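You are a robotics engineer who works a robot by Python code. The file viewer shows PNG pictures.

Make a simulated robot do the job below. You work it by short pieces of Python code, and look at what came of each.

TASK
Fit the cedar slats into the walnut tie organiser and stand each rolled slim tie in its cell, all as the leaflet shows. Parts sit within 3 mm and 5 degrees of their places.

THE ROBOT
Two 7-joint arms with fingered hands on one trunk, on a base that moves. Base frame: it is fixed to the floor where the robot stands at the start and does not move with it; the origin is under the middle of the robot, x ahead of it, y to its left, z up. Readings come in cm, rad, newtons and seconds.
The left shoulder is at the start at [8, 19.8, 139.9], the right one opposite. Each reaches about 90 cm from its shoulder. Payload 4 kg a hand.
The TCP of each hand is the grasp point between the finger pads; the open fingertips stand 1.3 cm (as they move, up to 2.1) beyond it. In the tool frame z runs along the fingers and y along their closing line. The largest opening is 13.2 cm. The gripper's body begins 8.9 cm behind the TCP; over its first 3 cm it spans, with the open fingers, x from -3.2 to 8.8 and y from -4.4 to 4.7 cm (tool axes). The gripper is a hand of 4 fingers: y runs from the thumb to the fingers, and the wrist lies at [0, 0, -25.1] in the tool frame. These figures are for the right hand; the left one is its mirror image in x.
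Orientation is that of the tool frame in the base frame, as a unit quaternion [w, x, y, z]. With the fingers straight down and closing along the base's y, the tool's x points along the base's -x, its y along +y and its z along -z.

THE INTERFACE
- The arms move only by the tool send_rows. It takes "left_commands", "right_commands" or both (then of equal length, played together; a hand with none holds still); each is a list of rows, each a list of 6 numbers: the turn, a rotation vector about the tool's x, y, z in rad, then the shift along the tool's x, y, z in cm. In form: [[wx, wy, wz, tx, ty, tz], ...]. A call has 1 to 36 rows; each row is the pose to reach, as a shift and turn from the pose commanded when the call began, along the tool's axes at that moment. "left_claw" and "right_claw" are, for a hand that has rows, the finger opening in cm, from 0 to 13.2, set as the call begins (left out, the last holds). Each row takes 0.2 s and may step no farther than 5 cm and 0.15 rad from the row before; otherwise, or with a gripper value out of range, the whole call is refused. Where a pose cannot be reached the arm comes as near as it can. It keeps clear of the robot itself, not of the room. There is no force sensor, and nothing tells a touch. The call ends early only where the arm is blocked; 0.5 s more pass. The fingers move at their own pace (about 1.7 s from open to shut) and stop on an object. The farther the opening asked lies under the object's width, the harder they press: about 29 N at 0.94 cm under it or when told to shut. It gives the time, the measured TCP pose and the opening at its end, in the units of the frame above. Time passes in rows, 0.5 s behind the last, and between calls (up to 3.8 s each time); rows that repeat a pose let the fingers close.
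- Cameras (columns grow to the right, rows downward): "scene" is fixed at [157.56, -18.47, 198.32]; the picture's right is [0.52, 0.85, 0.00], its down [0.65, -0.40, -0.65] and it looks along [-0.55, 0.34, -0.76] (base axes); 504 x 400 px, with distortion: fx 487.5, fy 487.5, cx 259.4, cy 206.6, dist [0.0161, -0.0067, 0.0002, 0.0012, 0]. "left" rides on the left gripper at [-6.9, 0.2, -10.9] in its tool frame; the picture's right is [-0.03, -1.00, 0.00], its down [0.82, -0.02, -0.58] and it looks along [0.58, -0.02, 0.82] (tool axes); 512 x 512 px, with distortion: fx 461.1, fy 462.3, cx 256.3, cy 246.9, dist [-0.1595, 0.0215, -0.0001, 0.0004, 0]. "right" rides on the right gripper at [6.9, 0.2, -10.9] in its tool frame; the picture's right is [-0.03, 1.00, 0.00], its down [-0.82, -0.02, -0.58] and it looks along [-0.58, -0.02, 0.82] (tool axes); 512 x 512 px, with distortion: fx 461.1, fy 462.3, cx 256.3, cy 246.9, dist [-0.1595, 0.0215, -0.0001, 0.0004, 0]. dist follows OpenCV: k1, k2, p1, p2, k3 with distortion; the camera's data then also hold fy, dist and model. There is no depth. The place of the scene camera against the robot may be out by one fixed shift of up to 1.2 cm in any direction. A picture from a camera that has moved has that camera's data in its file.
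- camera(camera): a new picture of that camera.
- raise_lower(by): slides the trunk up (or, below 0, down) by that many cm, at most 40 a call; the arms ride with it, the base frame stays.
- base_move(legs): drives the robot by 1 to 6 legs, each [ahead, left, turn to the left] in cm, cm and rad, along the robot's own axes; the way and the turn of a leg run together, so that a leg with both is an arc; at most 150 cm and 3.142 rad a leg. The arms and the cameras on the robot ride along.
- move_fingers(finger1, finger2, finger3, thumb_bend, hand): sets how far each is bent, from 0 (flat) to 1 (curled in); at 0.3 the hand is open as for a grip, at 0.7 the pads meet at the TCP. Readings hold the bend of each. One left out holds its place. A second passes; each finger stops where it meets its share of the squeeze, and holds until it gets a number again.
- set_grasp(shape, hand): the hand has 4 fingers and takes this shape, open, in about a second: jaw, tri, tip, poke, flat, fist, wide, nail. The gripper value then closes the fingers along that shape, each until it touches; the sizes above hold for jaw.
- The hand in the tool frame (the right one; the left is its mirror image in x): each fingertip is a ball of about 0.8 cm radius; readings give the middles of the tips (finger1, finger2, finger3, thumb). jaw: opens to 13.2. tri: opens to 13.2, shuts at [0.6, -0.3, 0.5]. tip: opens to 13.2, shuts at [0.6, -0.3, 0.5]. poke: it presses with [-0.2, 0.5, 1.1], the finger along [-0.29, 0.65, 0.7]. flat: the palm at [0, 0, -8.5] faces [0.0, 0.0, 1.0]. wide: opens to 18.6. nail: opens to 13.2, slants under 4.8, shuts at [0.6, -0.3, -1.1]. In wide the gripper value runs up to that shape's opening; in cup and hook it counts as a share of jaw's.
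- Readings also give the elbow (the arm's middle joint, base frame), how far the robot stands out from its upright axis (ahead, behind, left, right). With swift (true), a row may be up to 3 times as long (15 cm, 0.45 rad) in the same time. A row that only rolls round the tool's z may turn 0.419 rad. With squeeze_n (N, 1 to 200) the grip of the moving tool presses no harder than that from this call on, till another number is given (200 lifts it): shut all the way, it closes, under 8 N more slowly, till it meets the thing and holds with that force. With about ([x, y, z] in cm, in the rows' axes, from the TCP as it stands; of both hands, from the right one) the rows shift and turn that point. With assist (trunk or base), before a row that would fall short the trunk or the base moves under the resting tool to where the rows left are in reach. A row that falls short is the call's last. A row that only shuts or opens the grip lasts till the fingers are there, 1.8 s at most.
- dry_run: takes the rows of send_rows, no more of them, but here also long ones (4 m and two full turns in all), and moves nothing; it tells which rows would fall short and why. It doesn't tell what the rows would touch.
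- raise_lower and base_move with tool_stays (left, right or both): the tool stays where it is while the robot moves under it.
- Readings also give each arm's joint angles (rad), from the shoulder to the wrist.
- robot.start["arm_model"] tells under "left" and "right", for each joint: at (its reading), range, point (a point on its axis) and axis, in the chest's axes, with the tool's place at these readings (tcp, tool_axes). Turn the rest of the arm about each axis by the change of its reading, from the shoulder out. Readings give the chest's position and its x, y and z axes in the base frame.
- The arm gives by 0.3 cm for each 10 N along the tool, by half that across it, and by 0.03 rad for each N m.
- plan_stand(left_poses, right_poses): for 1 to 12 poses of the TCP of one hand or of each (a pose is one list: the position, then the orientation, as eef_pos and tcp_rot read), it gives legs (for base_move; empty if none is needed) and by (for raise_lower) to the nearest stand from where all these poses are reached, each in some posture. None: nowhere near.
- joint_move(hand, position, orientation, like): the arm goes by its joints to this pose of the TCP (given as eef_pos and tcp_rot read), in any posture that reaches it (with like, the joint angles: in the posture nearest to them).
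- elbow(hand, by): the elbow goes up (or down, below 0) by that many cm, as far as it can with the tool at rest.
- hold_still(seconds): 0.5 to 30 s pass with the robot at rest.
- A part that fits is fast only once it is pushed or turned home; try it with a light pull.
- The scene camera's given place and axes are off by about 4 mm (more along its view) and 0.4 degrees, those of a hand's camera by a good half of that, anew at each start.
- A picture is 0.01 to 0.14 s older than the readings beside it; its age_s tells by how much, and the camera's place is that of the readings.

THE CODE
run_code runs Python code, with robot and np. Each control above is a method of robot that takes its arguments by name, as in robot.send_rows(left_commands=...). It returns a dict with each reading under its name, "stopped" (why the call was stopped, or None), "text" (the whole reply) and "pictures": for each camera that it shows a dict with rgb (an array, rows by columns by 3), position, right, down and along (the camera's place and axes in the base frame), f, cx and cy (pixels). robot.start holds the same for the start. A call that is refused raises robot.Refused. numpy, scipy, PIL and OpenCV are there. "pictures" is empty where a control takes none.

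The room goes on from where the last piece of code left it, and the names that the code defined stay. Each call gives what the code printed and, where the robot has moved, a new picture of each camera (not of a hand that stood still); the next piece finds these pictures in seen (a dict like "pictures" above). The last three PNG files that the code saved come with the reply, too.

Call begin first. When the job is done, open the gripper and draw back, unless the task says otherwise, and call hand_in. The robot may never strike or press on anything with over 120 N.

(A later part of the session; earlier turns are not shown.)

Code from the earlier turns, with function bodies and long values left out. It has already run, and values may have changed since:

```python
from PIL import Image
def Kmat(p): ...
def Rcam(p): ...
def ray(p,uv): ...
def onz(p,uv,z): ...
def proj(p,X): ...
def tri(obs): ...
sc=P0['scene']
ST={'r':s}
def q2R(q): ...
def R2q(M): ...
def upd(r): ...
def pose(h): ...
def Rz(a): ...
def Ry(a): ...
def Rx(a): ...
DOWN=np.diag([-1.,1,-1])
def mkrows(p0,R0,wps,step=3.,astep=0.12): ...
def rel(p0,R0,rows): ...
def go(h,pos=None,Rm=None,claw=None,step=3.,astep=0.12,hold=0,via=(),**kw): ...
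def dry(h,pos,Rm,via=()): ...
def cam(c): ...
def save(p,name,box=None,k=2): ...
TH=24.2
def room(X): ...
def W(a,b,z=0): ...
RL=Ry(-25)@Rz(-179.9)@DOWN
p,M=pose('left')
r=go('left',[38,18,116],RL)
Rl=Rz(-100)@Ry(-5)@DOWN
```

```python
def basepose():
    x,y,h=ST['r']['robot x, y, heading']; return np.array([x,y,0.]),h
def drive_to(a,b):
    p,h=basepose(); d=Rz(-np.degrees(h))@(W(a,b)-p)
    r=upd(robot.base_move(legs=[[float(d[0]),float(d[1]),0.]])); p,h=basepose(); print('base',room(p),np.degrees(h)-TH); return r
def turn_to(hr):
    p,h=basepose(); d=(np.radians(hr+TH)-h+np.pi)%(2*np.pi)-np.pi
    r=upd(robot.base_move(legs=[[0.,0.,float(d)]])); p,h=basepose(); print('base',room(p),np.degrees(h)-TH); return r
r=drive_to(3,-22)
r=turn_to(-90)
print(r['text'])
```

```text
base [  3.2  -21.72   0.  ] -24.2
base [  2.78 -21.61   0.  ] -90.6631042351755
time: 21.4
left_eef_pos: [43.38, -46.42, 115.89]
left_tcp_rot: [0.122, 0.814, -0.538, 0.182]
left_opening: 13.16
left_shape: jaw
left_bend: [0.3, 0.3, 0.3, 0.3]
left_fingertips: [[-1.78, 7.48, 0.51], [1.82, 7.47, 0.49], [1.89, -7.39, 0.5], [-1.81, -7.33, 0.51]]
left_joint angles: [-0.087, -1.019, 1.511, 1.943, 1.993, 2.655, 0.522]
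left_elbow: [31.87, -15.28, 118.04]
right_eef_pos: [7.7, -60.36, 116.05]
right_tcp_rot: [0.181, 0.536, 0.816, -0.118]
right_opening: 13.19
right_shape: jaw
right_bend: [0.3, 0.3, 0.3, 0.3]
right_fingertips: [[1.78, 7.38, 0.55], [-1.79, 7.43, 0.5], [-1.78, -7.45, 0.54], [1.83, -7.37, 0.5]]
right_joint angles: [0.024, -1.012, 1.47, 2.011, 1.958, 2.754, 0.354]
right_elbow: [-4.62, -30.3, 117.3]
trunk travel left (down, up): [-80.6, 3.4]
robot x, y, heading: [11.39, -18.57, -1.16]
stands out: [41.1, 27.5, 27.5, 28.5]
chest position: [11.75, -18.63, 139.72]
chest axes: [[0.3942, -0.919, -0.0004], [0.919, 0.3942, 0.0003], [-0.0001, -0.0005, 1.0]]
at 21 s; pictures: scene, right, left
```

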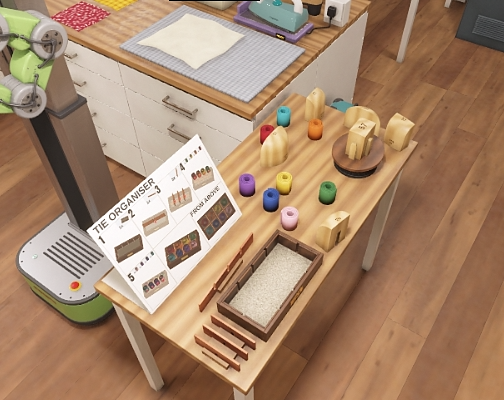

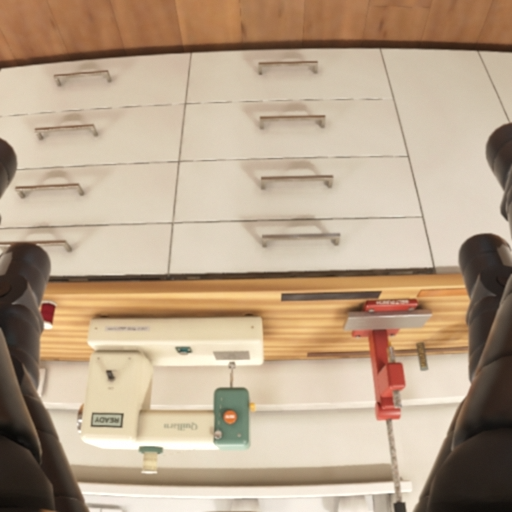

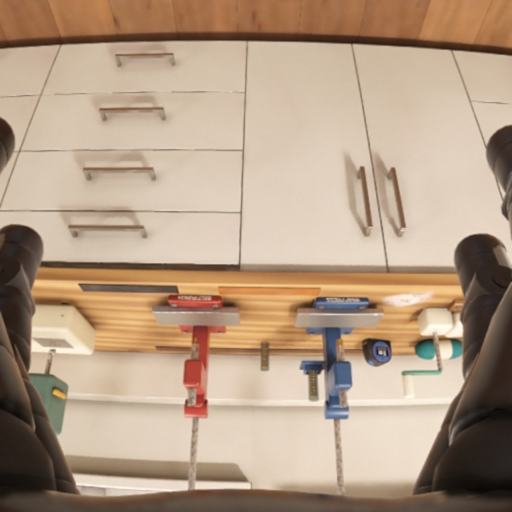

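```python
A,B=seen['right'],seen['left']
for ua,ub in [((333,177),(155,169)),((262,178),(84,169)),((339,235),(145,227)),((434,268),(240,265)),((381,48),(247,41)),((416,300),(222,296))]:
    X,e=tri([(A,ua),(B,ub)]);print(room(X),e)
```

```text
[  -2.35 -128.67   58.97] [array([ 0.05, -1.78]), array([-0.06,  1.79])]
[ -18.17 -127.53   59.69] [array([ 0.01, -1.5 ]), array([-0.02,  1.48])]
[  -2.58 -128.81   73.96] [array([ 0.02, -1.85]), array([-0.08,  1.85])]
[  17.04 -131.83   80.78] [array([-0.01, -1.54]), array([-0.07,  1.58])]
[  16.92 -130.44   10.82] [array([ 0.11, -1.29]), array([-0.07,  1.32])]
[  13.39 -135.93   85.93] [array([-0.03, -2.02]), array([-0.11,  2.07])]
at 21 s; pictures: none, as the robot has not moved
```

```python
r=drive_to(5,-60)
r=turn_to(0)
r=drive_to(10,-87)
r=drive_to(70,-87)
```

```text
base [  5.46 -59.88   0.  ] -90.77769579420166
base [  5.28 -59.71   0.  ] -0.7087303996362486
base [ 10.25 -86.96   0.  ] -0.479547281583919
base [ 69.55 -87.68   0.  ] -0.5368430610970023
at 34 s; pictures: scene, right, left
```

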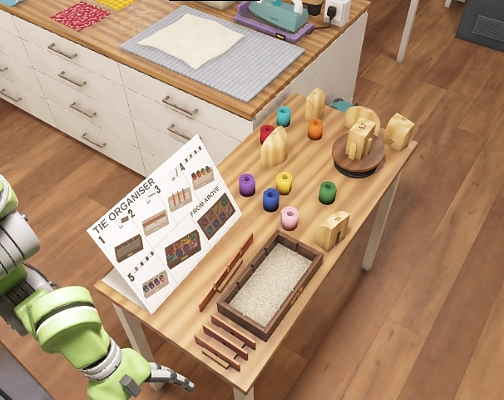

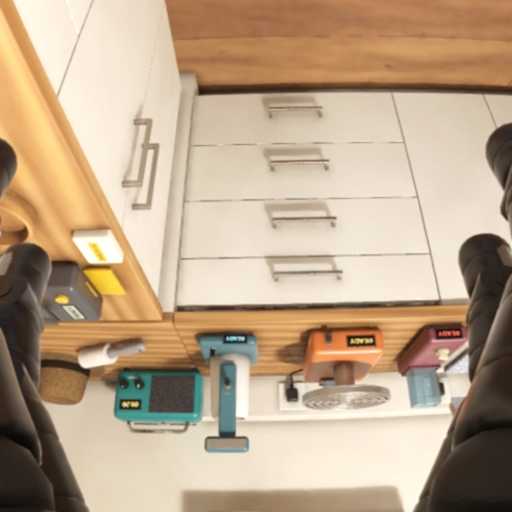

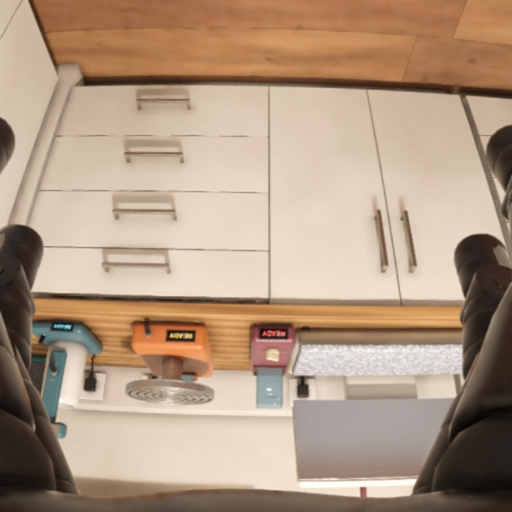

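```python
A,B=seen['right'],seen['left']
for ua,ub in [((336,219),(176,211)),((341,272),(170,265)),((439,300),(269,298)),((392,93),(269,86)),((361,341),(181,335)),((449,334),(273,333)),((346,398),(170,392)),((235,339),(61,327))]:
    X,e=tri([(A,ua),(B,ub)]);print(room(X),e)
```

```text
[193.6  -89.91  58.63] [array([ 0.06, -2.16]), array([-0.12,  2.18])]
[194.6  -90.02  73.28] [array([ 0.01, -1.85]), array([-0.11,  1.87])]
[197.11 -66.38  80.27] [array([-0.03, -2.07]), array([-0.11,  2.13])]
[195.72 -66.33   9.61] [array([ 0.19, -2.02]), array([-0.17,  2.07])]
[198.15 -86.45  89.4 ] [array([-0.04, -2.13]), array([-0.15,  2.16])]
[197.49 -65.46  88.77] [array([-0.08, -2.32]), array([-0.11,  2.4 ])]
[207.98 -89.55 100.4 ] [array([-0.06, -2.02]), array([-0.16,  2.03])]
[ 199.17 -115.68   87.94] [array([ 0.02, -1.43]), array([-0.13,  1.4 ])]
at 34 s; pictures: none, as the robot has not moved
```

```python
r=drive_to(142,-85)
r=turn_to(90)
```

```text
base [142.29 -85.07   0.  ] -0.594138840610082
base [142.15 -85.03   0.  ] 88.78727719979834
at 43 s; pictures: scene, right, left
```

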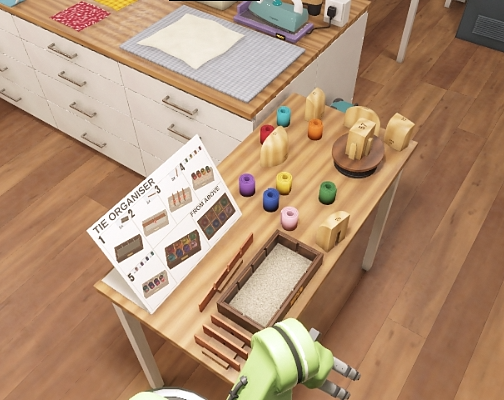

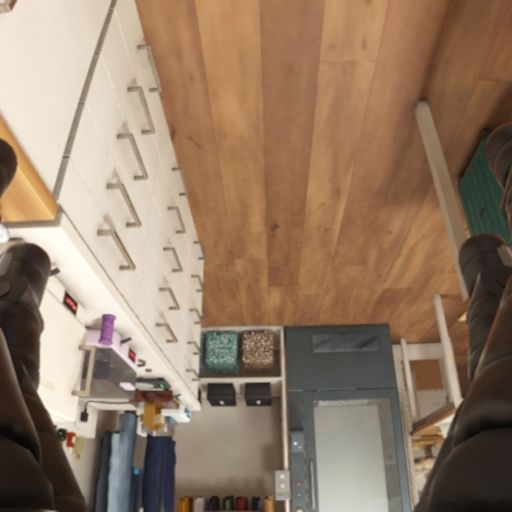

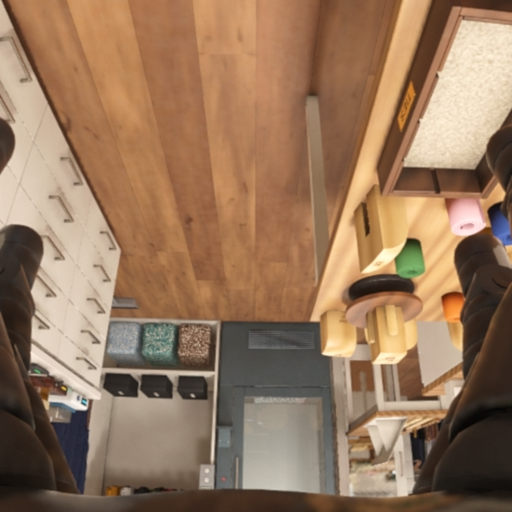

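```python
r=drive_to(148,-85)
r=turn_to(180)
r=drive_to(149,-22)
print(r['text'])
```

```text
base [148.3  -84.97   0.  ] 88.9018687588245
base [148.24 -84.81   0.  ] -180.44559073217548
base [149.24 -21.35   0.  ] -181.30502742487172
time: 52.1
left_eef_pos: [116.99, 10.53, 115.92]
left_tcp_rot: [-0.213, -0.194, 0.956, -0.044]
left_opening: 13.16
left_shape: jaw
left_bend: [0.3, 0.3, 0.3, 0.3]
left_fingertips: [[-1.78, 7.48, 0.51], [1.82, 7.47, 0.49], [1.89, -7.39, 0.5], [-1.81, -7.33, 0.51]]
left_joint angles: [-0.082, -1.018, 1.51, 1.944, 1.995, 2.655, 0.52]
left_elbow: [148.51, 21.37, 117.81]
right_eef_pos: [103.09, 46.13, 116.08]
right_tcp_rot: [0.045, 0.956, 0.196, -0.212]
right_opening: 13.19
right_shape: jaw
right_bend: [0.3, 0.3, 0.3, 0.3]
right_fingertips: [[1.78, 7.38, 0.55], [-1.79, 7.43, 0.5], [-1.78, -7.45, 0.54], [1.83, -7.37, 0.5]]
right_joint angles: [0.019, -1.012, 1.471, 2.011, 1.955, 2.754, 0.358]
right_elbow: [133.42, 57.91, 117.53]
trunk travel left (down, up): [-80.6, 3.4]
robot x, y, heading: [144.88, 41.7, -2.742]
stands out: [41.0, 27.5, 27.5, 28.7]
chest position: [144.74, 42.08, 139.69]
chest axes: [[-0.9205, -0.3907, -0.0003], [0.3907, -0.9205, 0.0028], [-0.0014, 0.0025, 1.0]]
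at 52 s; pictures: scene, right, left
```

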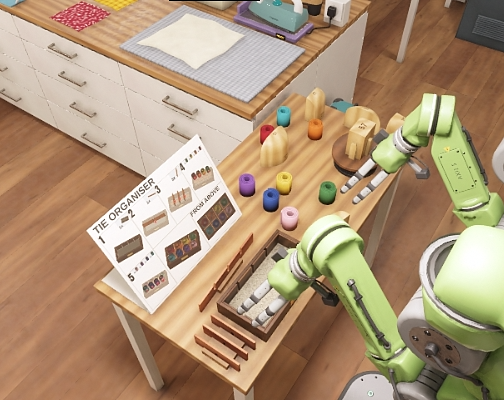

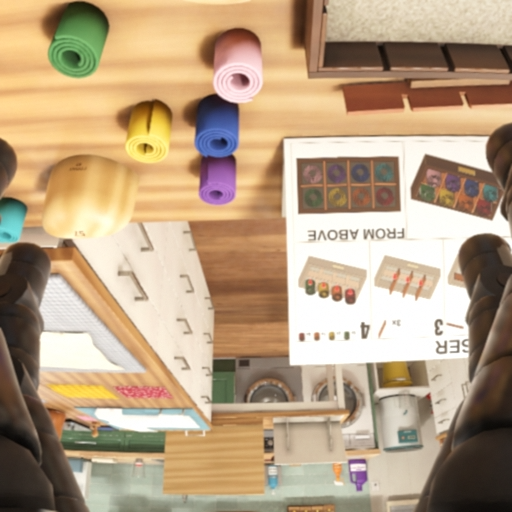

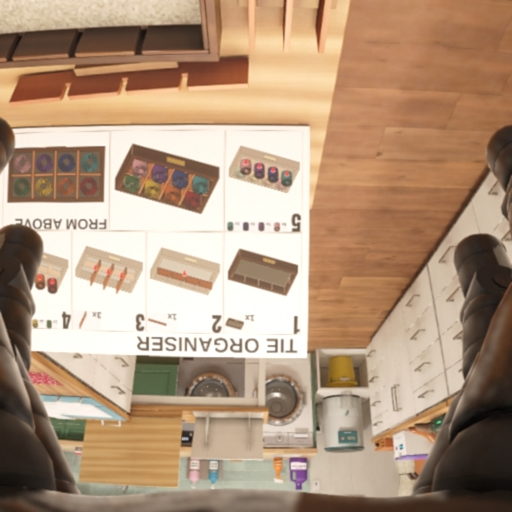

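```python
RT=Rz(TH+180); OT=W(110,-22,0)
def toT(X): return RT.T@(np.array(X,float)-OT)
def fromT(X): return RT@np.array(X,float)+OT
def pose(h):
    r=ST['r']; return toT(r[h+'_eef_pos']),RT.T@q2R(r[h+'_tcp_rot'])
def picT(p):
    q=dict(p); q['position']=toT(p['position'])
    for k in ('right','down','along'): q[k]=RT.T@np.array(p[k],float)
    return q
def cam(c):
    r=robot.camera(camera=c); q=picT(r['pictures'][c])
    if c!='scene': q['pose']=pose(c); q['hand']=c
    return q
def save(p,name,box=None,k=2,rot=False):
    im=Image.fromarray(p['rgb'])
    if box: im=im.crop(box)
    im=im.resize((int(im.width*k),int(im.height*k)),Image.LANCZOS)
    if rot: im=im.rotate(180)
    im.save(name)
scT=picT(sc)
H0={'right':DOWN,'left':Rz(180)@DOWN}
def ori(h,tilt=0,yaw=0): return Rz(yaw)@Ry(-tilt)@H0[h]
r=drive_to(141,-22)
print(pose('left'),pose('right'))
print(dry('left',[29,13,102],ori('left',20)));print(dry('right',[29,-7,100],ori('right',20)))
```

```text
base [140.97 -22.09   0.  ] -181.19043586584556
(array([  7.93,  17.36, 115.67]), array([[ 0.91, -0.02,  0.42],
       [-0.02, -1.  , -0.01],
       [ 0.42,  0.  , -0.91]])) (array([  5.96, -20.89, 115.96]), array([[-0.91,  0.02,  0.42],
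       [ 0.02,  1.  , -0.01],
       [-0.42, -0.  , -0.91]]))
every row is in reach
left fingertips at the last pose, as now bent (base frame): [[87.0, 9.0, 101.3], [83.9, 7.6, 102.6], [90.0, -5.9, 102.5], [93.1, -4.5, 101.3]]
every row is in reach
right fingertips at the last pose, as now bent (base frame): [[84.8, 13.5, 99.2], [81.8, 12.1, 100.4], [75.7, 25.6, 100.4], [78.8, 27.0, 99.2]]
at 54 s; pictures: scene, right, left
```

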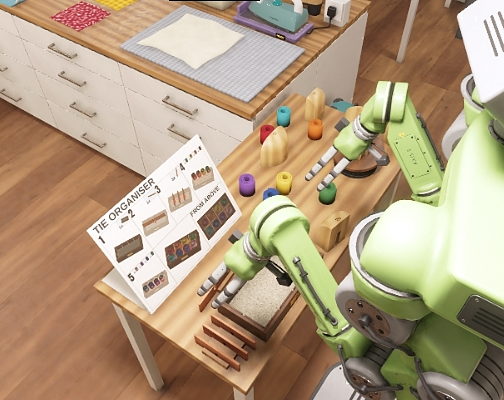

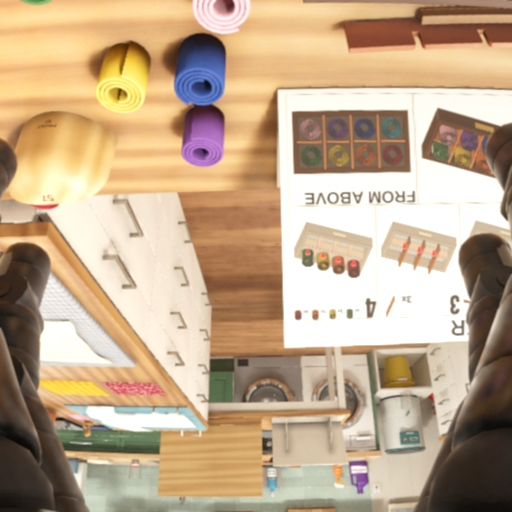

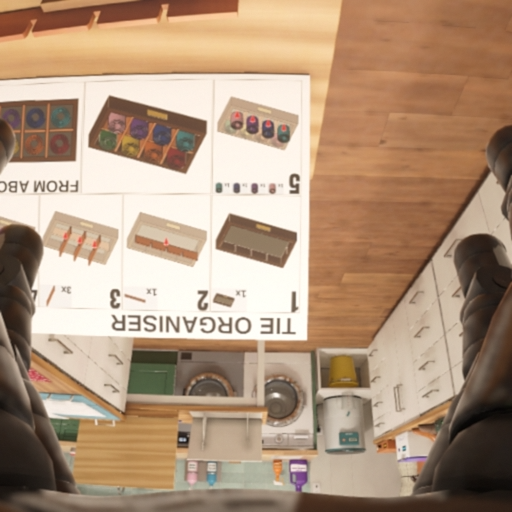

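```python
r=go('left',[33,12,97],ori('left',20),via=[(np.array([25,14,108]),ori('left',22))])
L1=cam('left');save(L1,'l1.png',k=2.5,rot=True)
r=go('left',[15,18,106],ori('left',15))
r=go('right',[33,-6,97],ori('right',20),via=[(np.array([25,-10,108]),ori('right',22))])
L2=cam('right');save(L2,'l2.png',k=2.5,rot=True)
```

```text
left at [32.61 11.91 97.43] err [-0.39 -0.09  0.43] ang 0.39 open 13.16
left at [ 14.79  17.87 106.04] err [-0.21 -0.13  0.04] ang 0.23 open 13.16
right at [33.15 -5.86 96.92] err [ 0.15  0.14 -0.08] ang 0.34 open 13.19
at 63 s; pictures: scene, right, left, l1.png, l2.png
```

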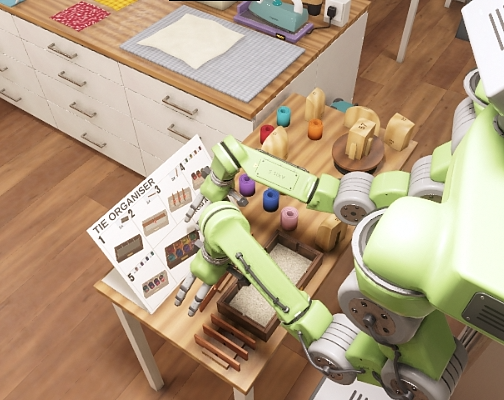

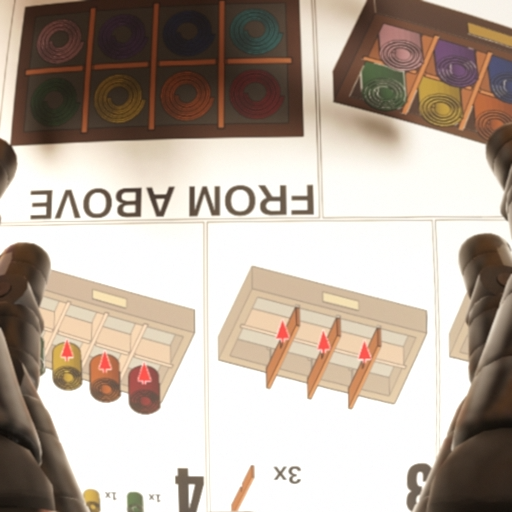

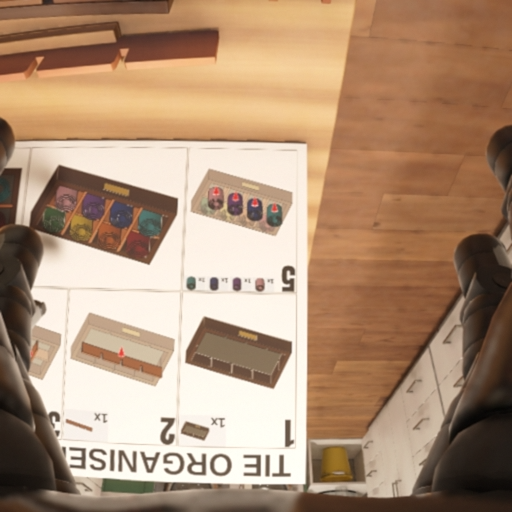

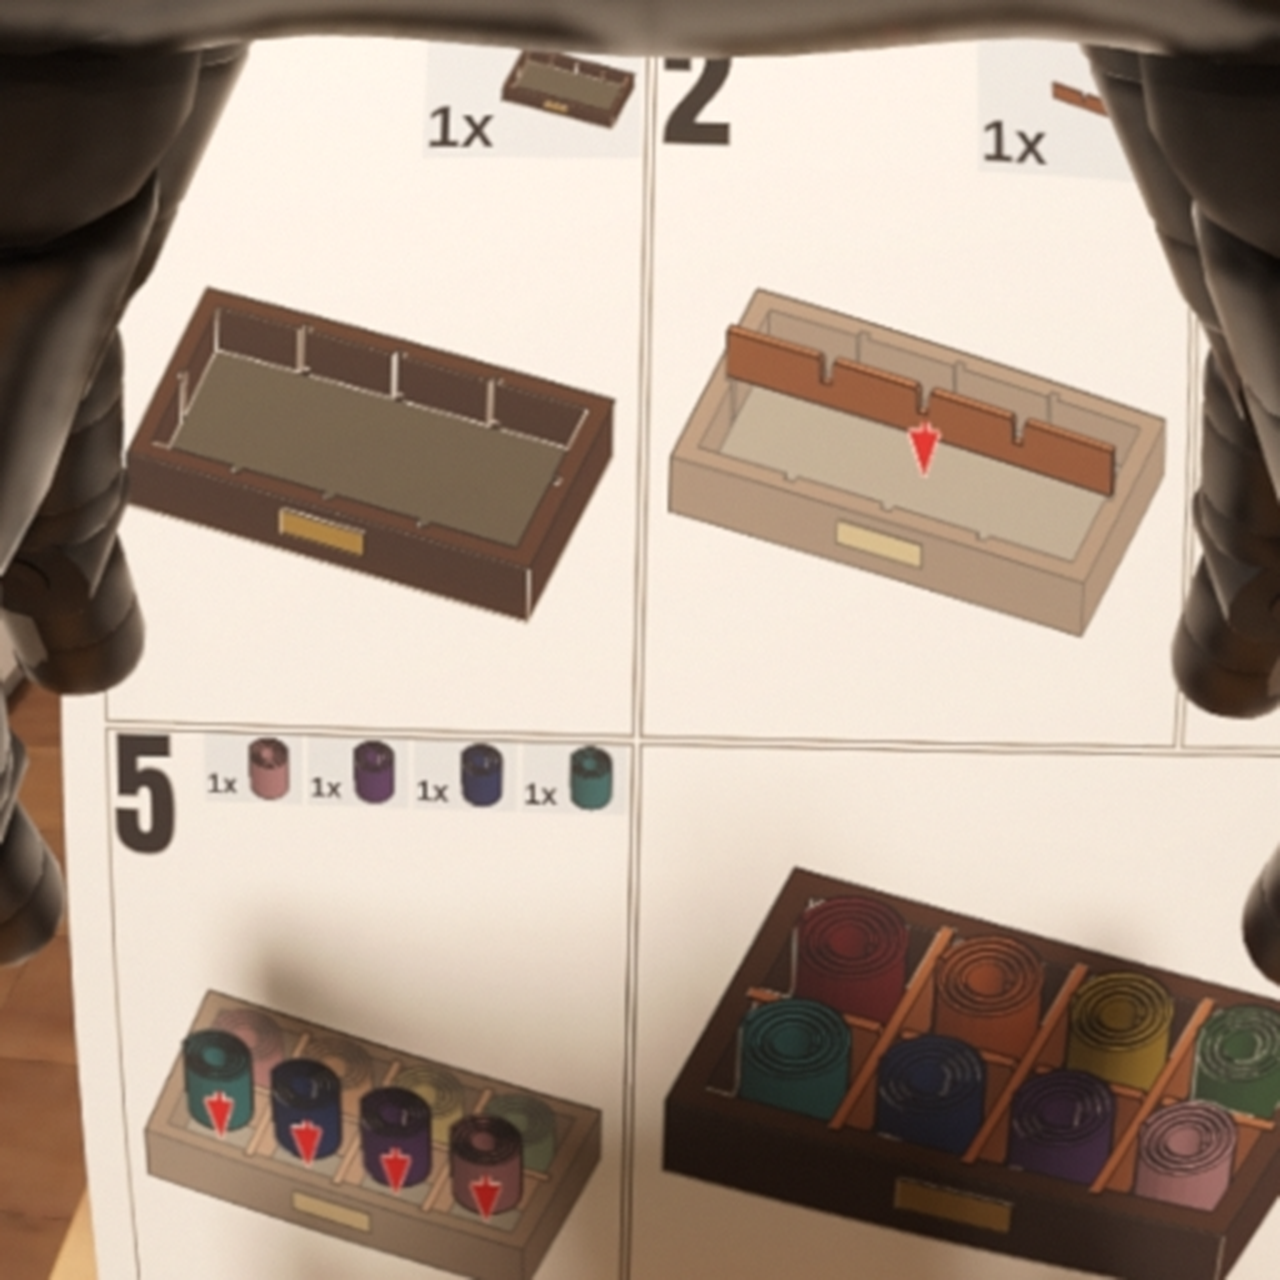

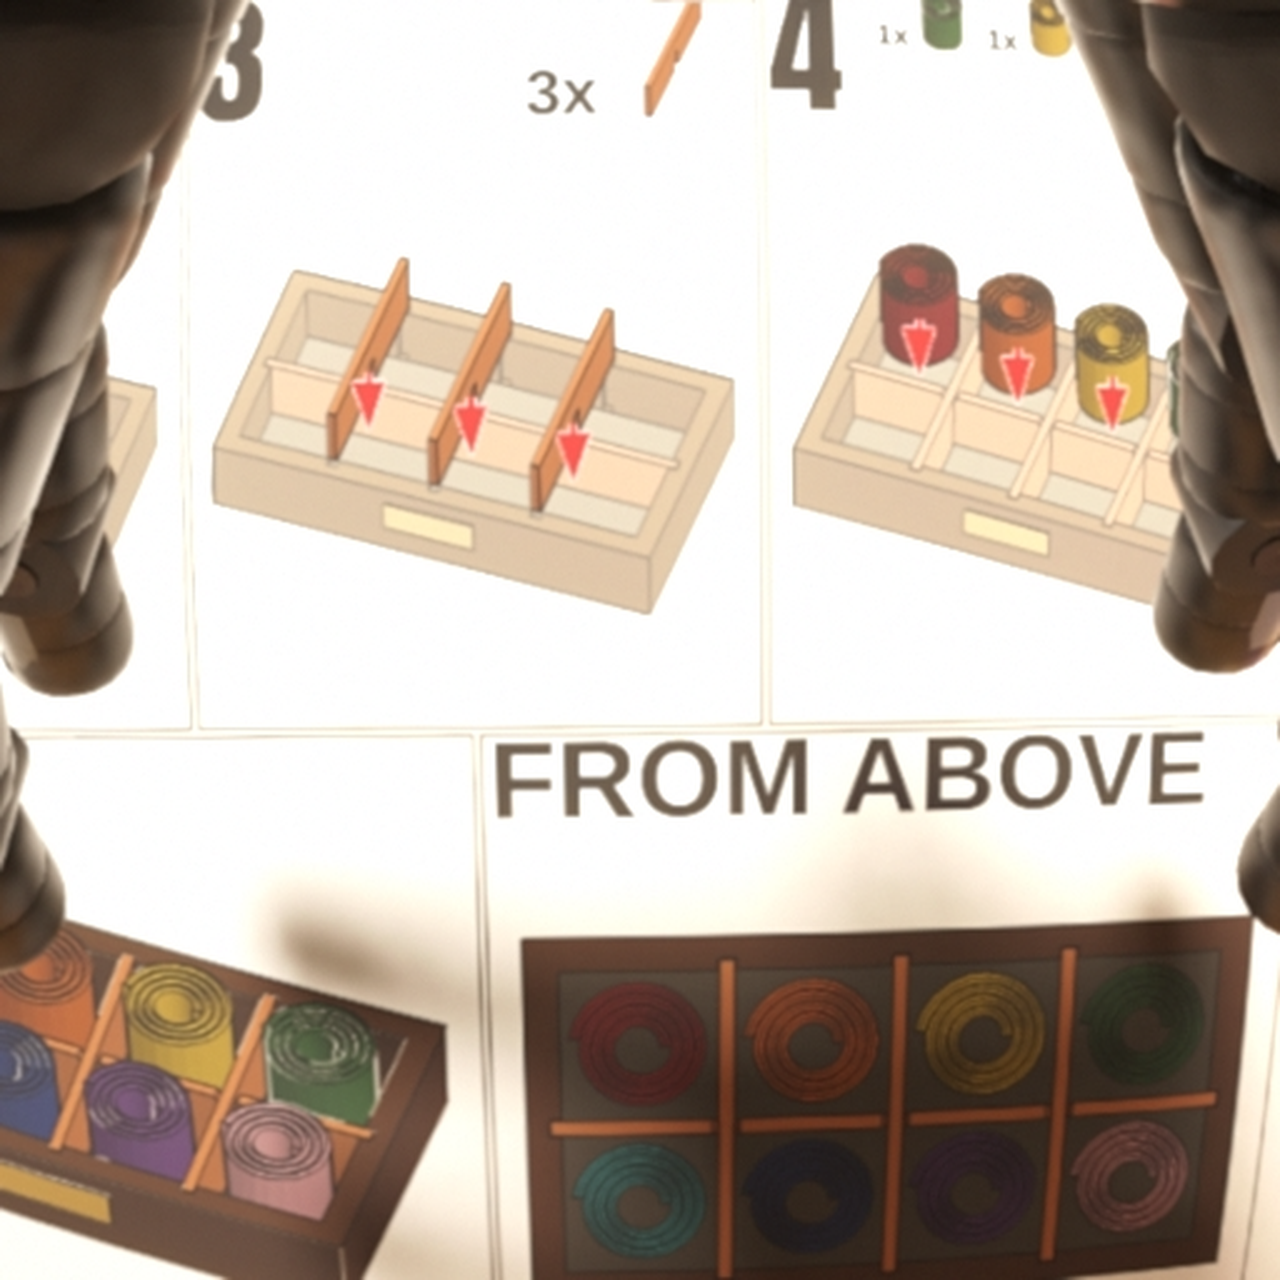

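```python
r=go('right',[30,-9,91],ori('right',12))
L3=cam('right');save(L3,'l3.png',k=2.5,rot=True)
r=go('right',[15,-25,104],ori('right',0),via=[(np.array([24,-12,104]),ori('right',10))])
print(r['right_joint angles'],r['chest position'])
print(dry('left',[12,8,100],ori('left',-25)))
```

```text
right at [29.82 -9.31 90.83] err [-0.18 -0.31 -0.17] ang 0.49 open 13.19
right at [ 15.31 -25.02 104.12] err [ 0.31 -0.02  0.12] ang 0.27 open 13.19
[0.108, -0.393, 1.36, 1.037, 2.03, 2.66, 0.326] [137.55, 37.69, 141.59]
every row is in reach
left fingertips at the last pose, as now bent (base frame): [[100.3, 20.4, 100.4], [97.3, 19.0, 98.8], [103.4, 5.5, 98.8], [106.4, 6.9, 100.4]]
at 66 s; pictures: scene, right, l3.png
```

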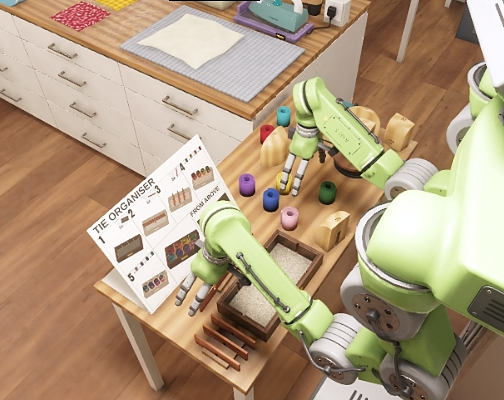

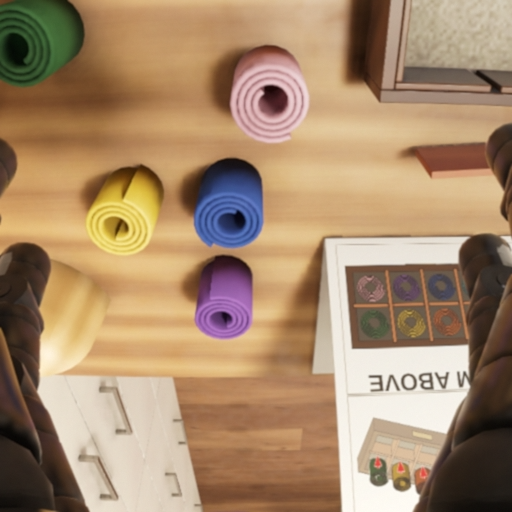

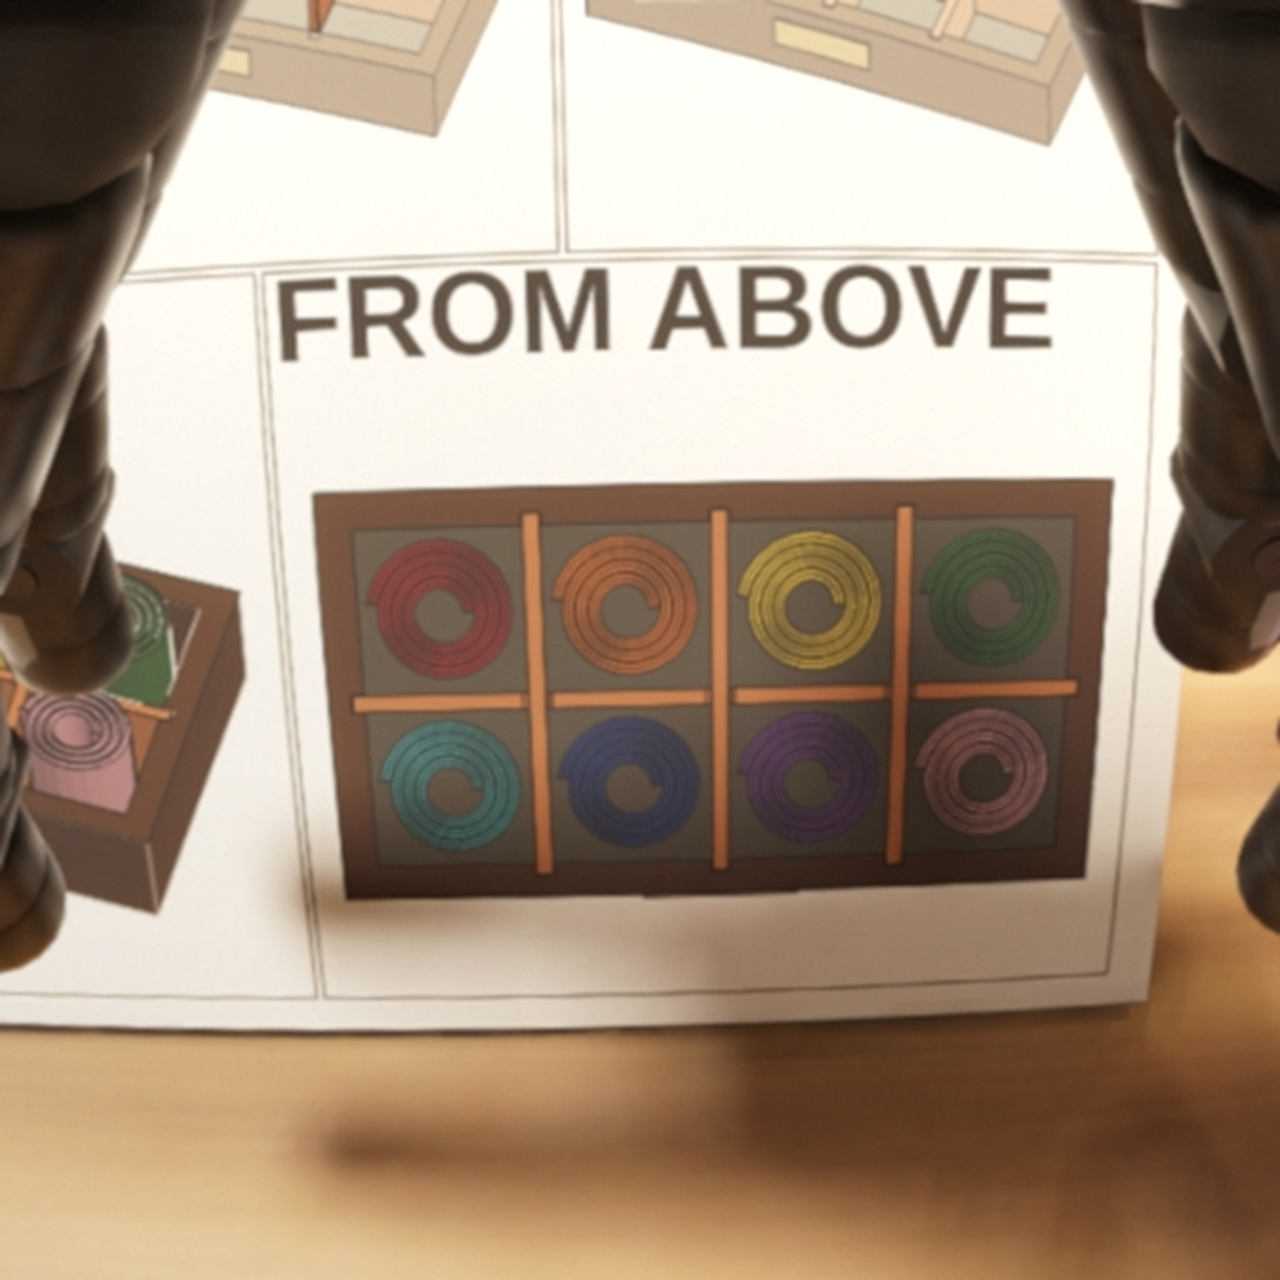

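```python
r=go('right',[14,-36,106],ori('right',5))
VL=[]
def shot(h,pos,tilt,yaw,roll=0,lst=None,**kw):
    r=go(h,pos,Rz(yaw)@Ry(-tilt)@Rx(roll)@H0[h],hold=1,**kw)
    p=cam(h); p['q']=ST['r'][h+'_joint angles']
    if lst is not None: lst.append(p)
    return p
p=shot('left',[12,2,102],-25,0,lst=VL); save(p,'a.png',k=2.5,rot=True)
p=shot('left',[12,18,98],-25,0,lst=VL); save(p,'b.png',k=2.5,rot=True)
p=shot('left',[16,3,97],-5,0,lst=VL); save(p,'c.png',k=2.5,rot=True)
```

```text
right at [ 13.89 -35.51 105.99] err [-0.11  0.49 -0.01] ang 0.21 open 13.19
left at [ 12.08   2.12 102.02] err [0.08 0.12 0.02] ang 0.18 open 13.16
left at [12.04 17.97 98.  ] err [ 0.04 -0.03  0.  ] ang 0.11 open 13.16
left at [16.12  3.12 97.04] err [0.12 0.12 0.04] ang 0.35 open 13.16
at 75 s; pictures: scene, right, left, a.png, b.png, c.png
```

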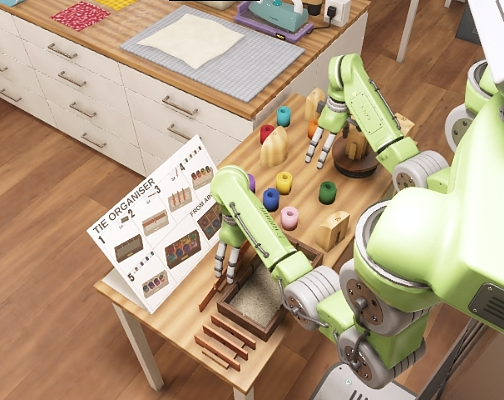

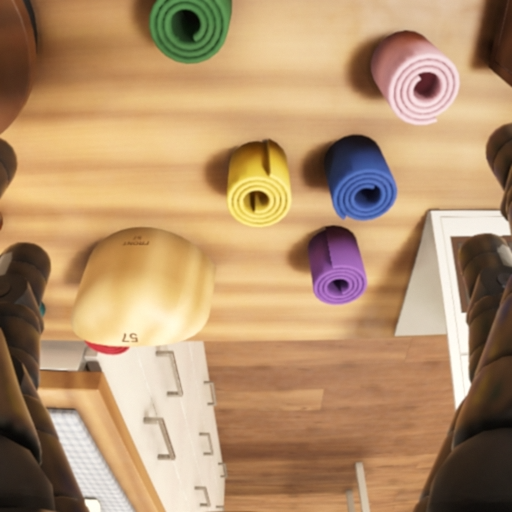

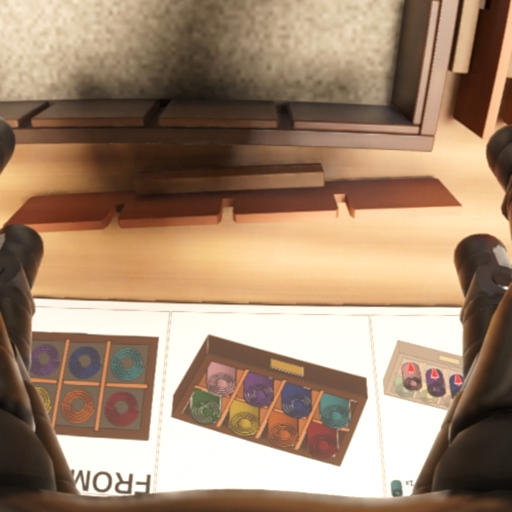

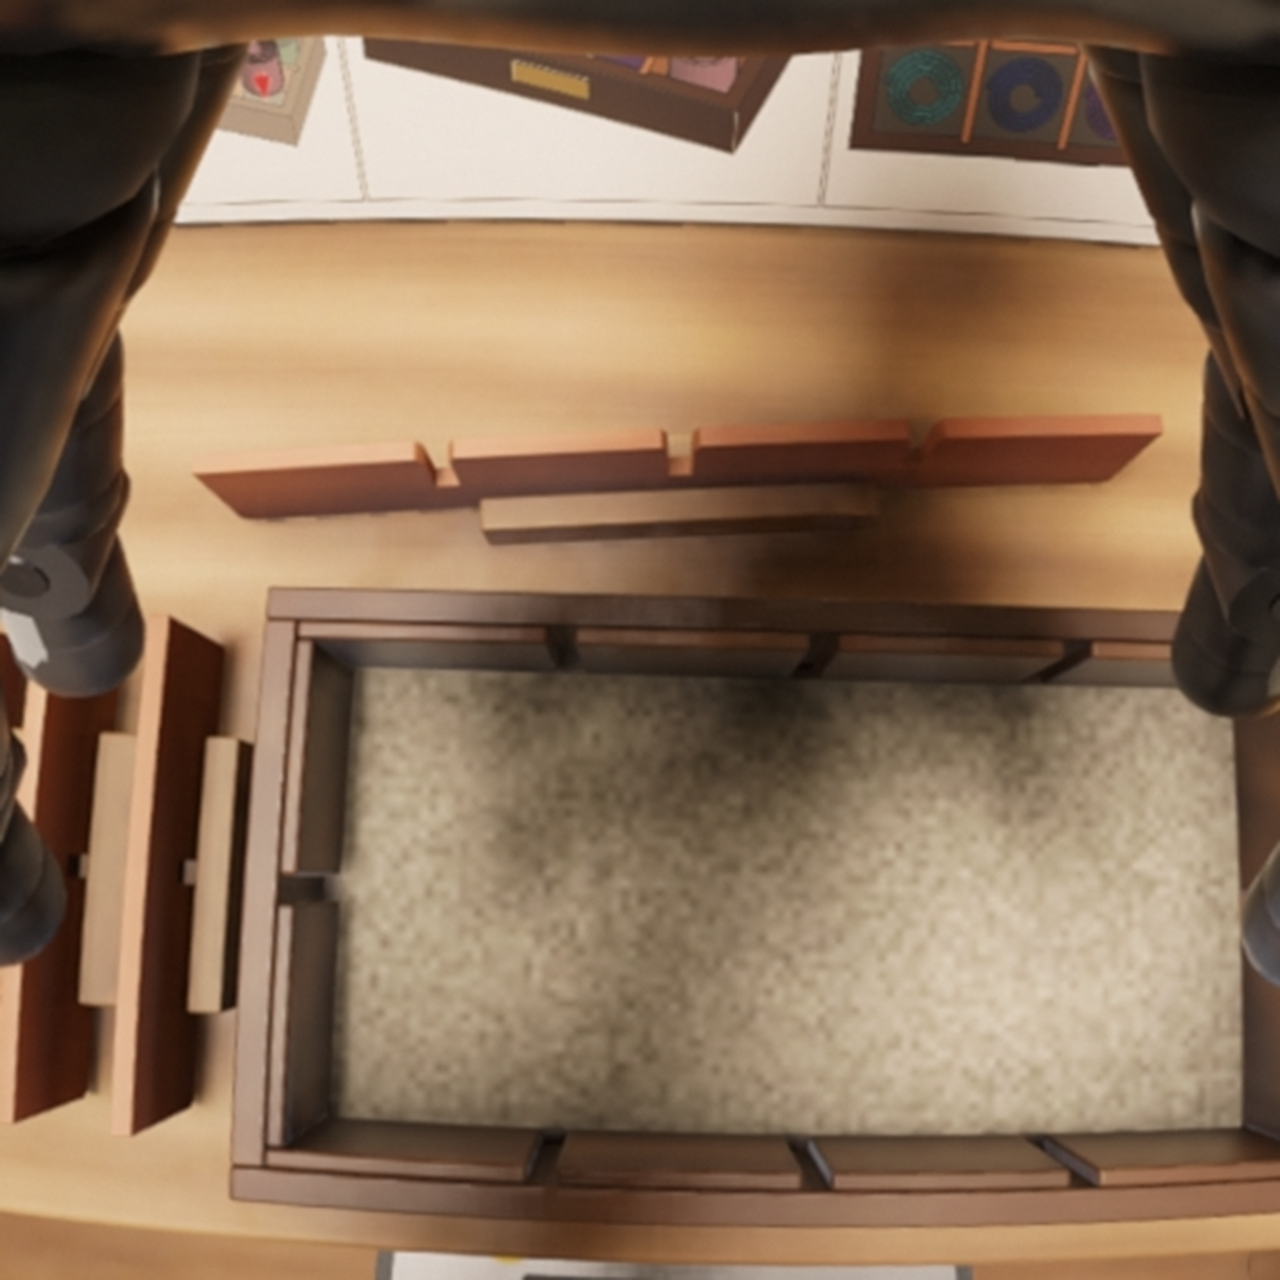

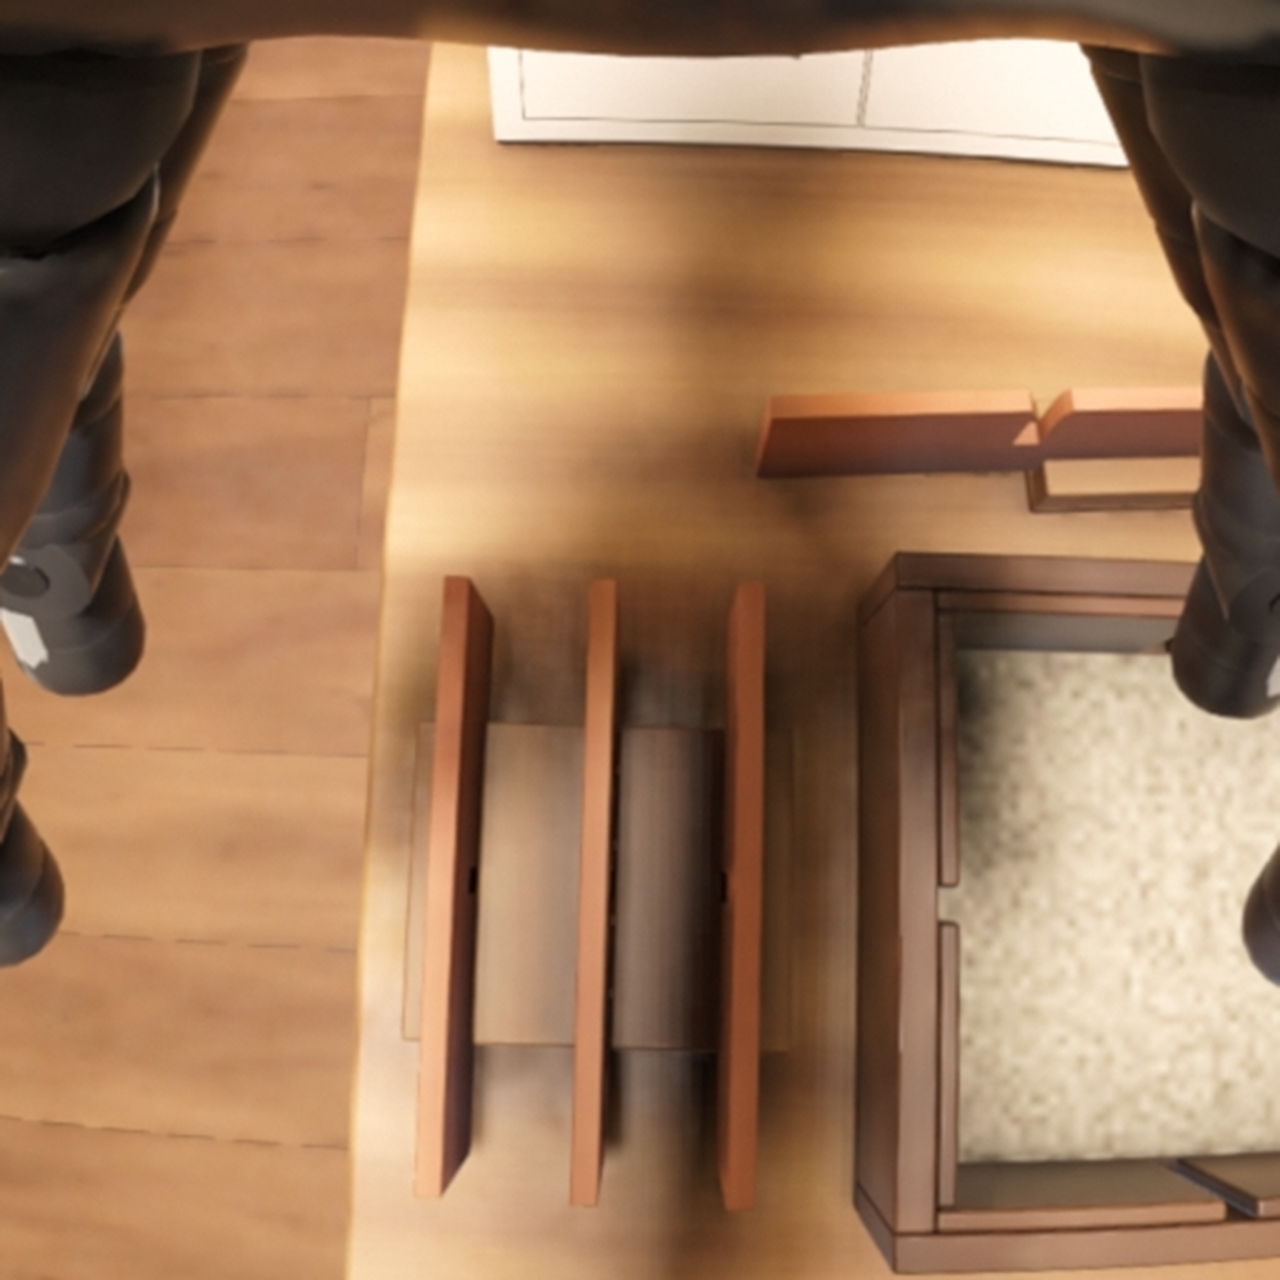

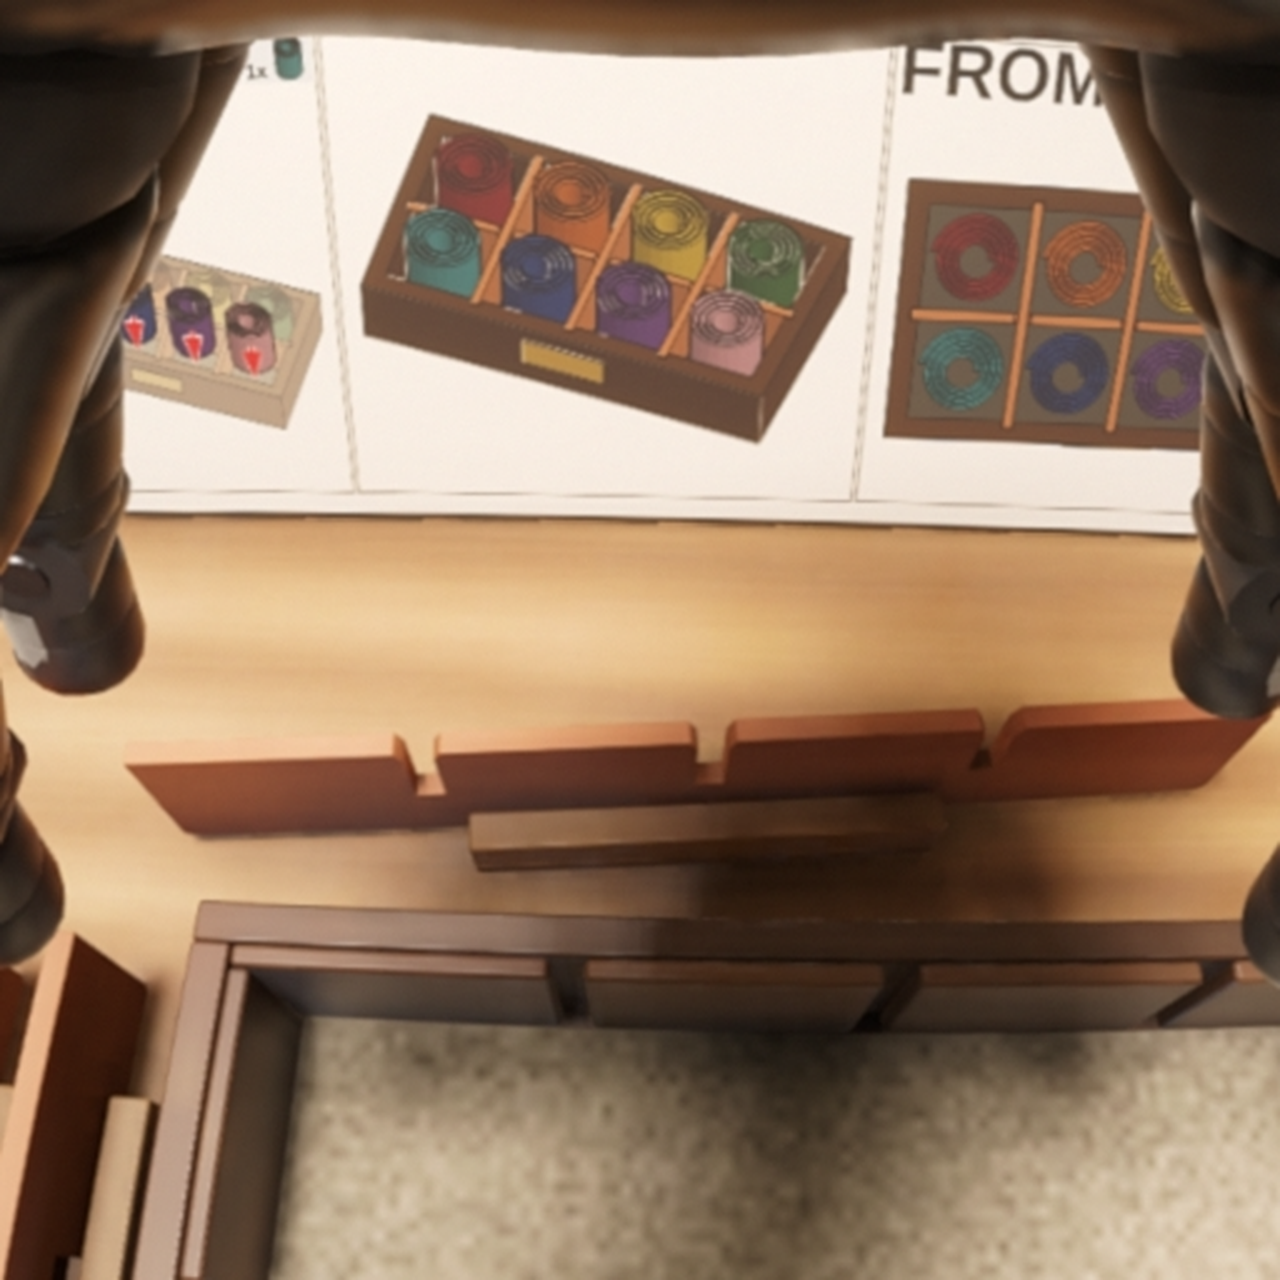

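```python
def mount(p):
    t,M=p['pose']; return M.T@(np.array(p['position'])-t), M.T@Rcam(p).T
np.set_printoptions(precision=4)
for p in VL+[L1,L2,L3]: print(mount(p)[0],mount(p)[1][:,2],mount(p)[1][:,0])
np.set_printoptions(precision=2)
MNT={'left':mount(VL[0]),'right':mount(L3)}
def aim(h,target,d,tilt,yaw,roll=0):
    M=Rz(yaw)@Ry(-tilt)@Rx(roll)@H0[h]; c,Rc=MNT[h]
    return np.array(target)-M@(c+Rc[:,2]*d),M
def look(h,target,d,tilt,yaw,roll=0,lst=None,**kw):
    pos,M=aim(h,target,d,tilt,yaw,roll)
    t=dry(h,pos,M)
    if not t.startswith('every'): print('SKIP',target,d,tilt,yaw,t[:200]); return None
    return shot(h,pos,tilt,yaw,roll,lst=lst,**kw)
for args in [(28,-5,0),(28,-15,-45),(28,-10,-90),(26,-25,-90),(28,-15,-45),(30,-32,0),(28,-15,45),(28,-10,90)]:
    print(args,aim('left',(10,0,81),*args)[0])
    p=look('left',(10,0,81),*args,lst=VL)
def sheet(ps,name,n=4,sz=384):
    m=(len(ps)+n-1)//n; S=Image.new('RGB',(n*sz,m*sz))
    for i,p in enumerate(ps): S.paste(Image.fromarray(p['rgb']).resize((sz,sz),Image.LANCZOS).rotate(180),((i%n)*sz,(i//n)*sz))
    S.save(name)
sheet(VL,'a.png')
```

```text
[ -6.9588   0.1474 -11.0097] [ 0.5792 -0.0144  0.815 ] [-0.0237 -0.9997 -0.0008]
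[ -6.9447   0.3024 -10.8603] [ 0.5785 -0.0156  0.8155] [-0.0264 -0.9997 -0.0004]
[ -6.8671   0.4107 -10.8928] [ 0.5775 -0.018   0.8162] [-0.0268 -0.9996 -0.0031]
[ -6.8844   0.3727 -10.9814] [ 0.5782 -0.0154  0.8157] [-0.0255 -0.9997 -0.0008]
[  6.9537   0.3061 -11.0807] [-0.5787 -0.0155  0.8154] [-0.0264  0.9997  0.0002]
[  7.0447   0.2911 -11.1025] [-0.5771 -0.0133  0.8166] [-0.024   0.9997 -0.0007]
(28, -5, 0) [ 1.81 -0.26 93.57]
left at [ 1.77 -0.36 93.51] err [-0.04 -0.11 -0.06] ang 0.45 open 13.16
(28, -15, -45) [ 5.66  3.98 94.81]
left at [ 5.68  3.9  94.69] err [ 0.02 -0.08 -0.12] ang 0.37 open 13.16
(28, -10, -90) [ 9.74  7.07 94.24]
left at [ 9.48  7.08 94.13] err [-0.27  0.01 -0.11] ang 0.32 open 13.16
(26, -25, -90) [ 9.77  3.04 93.65]
left at [ 9.79  2.93 93.68] err [ 0.02 -0.11  0.03] ang 0.27 open 13.16
(28, -15, -45) [ 5.66  3.98 94.81]
left at [ 5.95  4.11 94.91] err [0.29 0.13 0.1 ] ang 0.2 open 13.16
(30, -32, 0) [ 8.29 -0.28 97.92]
left at [ 8.25 -0.29 98.02] err [-0.04 -0.01  0.1 ] ang 0.36 open 13.16
(28, -15, 45) [ 6.02 -4.34 94.81]
left at [ 5.93 -4.46 94.82] err [-0.08 -0.12  0.01] ang 0.55 open 13.16
(28, -10, 90) [10.26 -7.07 94.24]
left at [10.21 -7.05 94.14] err [-0.05  0.02 -0.1 ] ang 0.34 open 13.16
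at 90 s; pictures: scene, left, a.png
```

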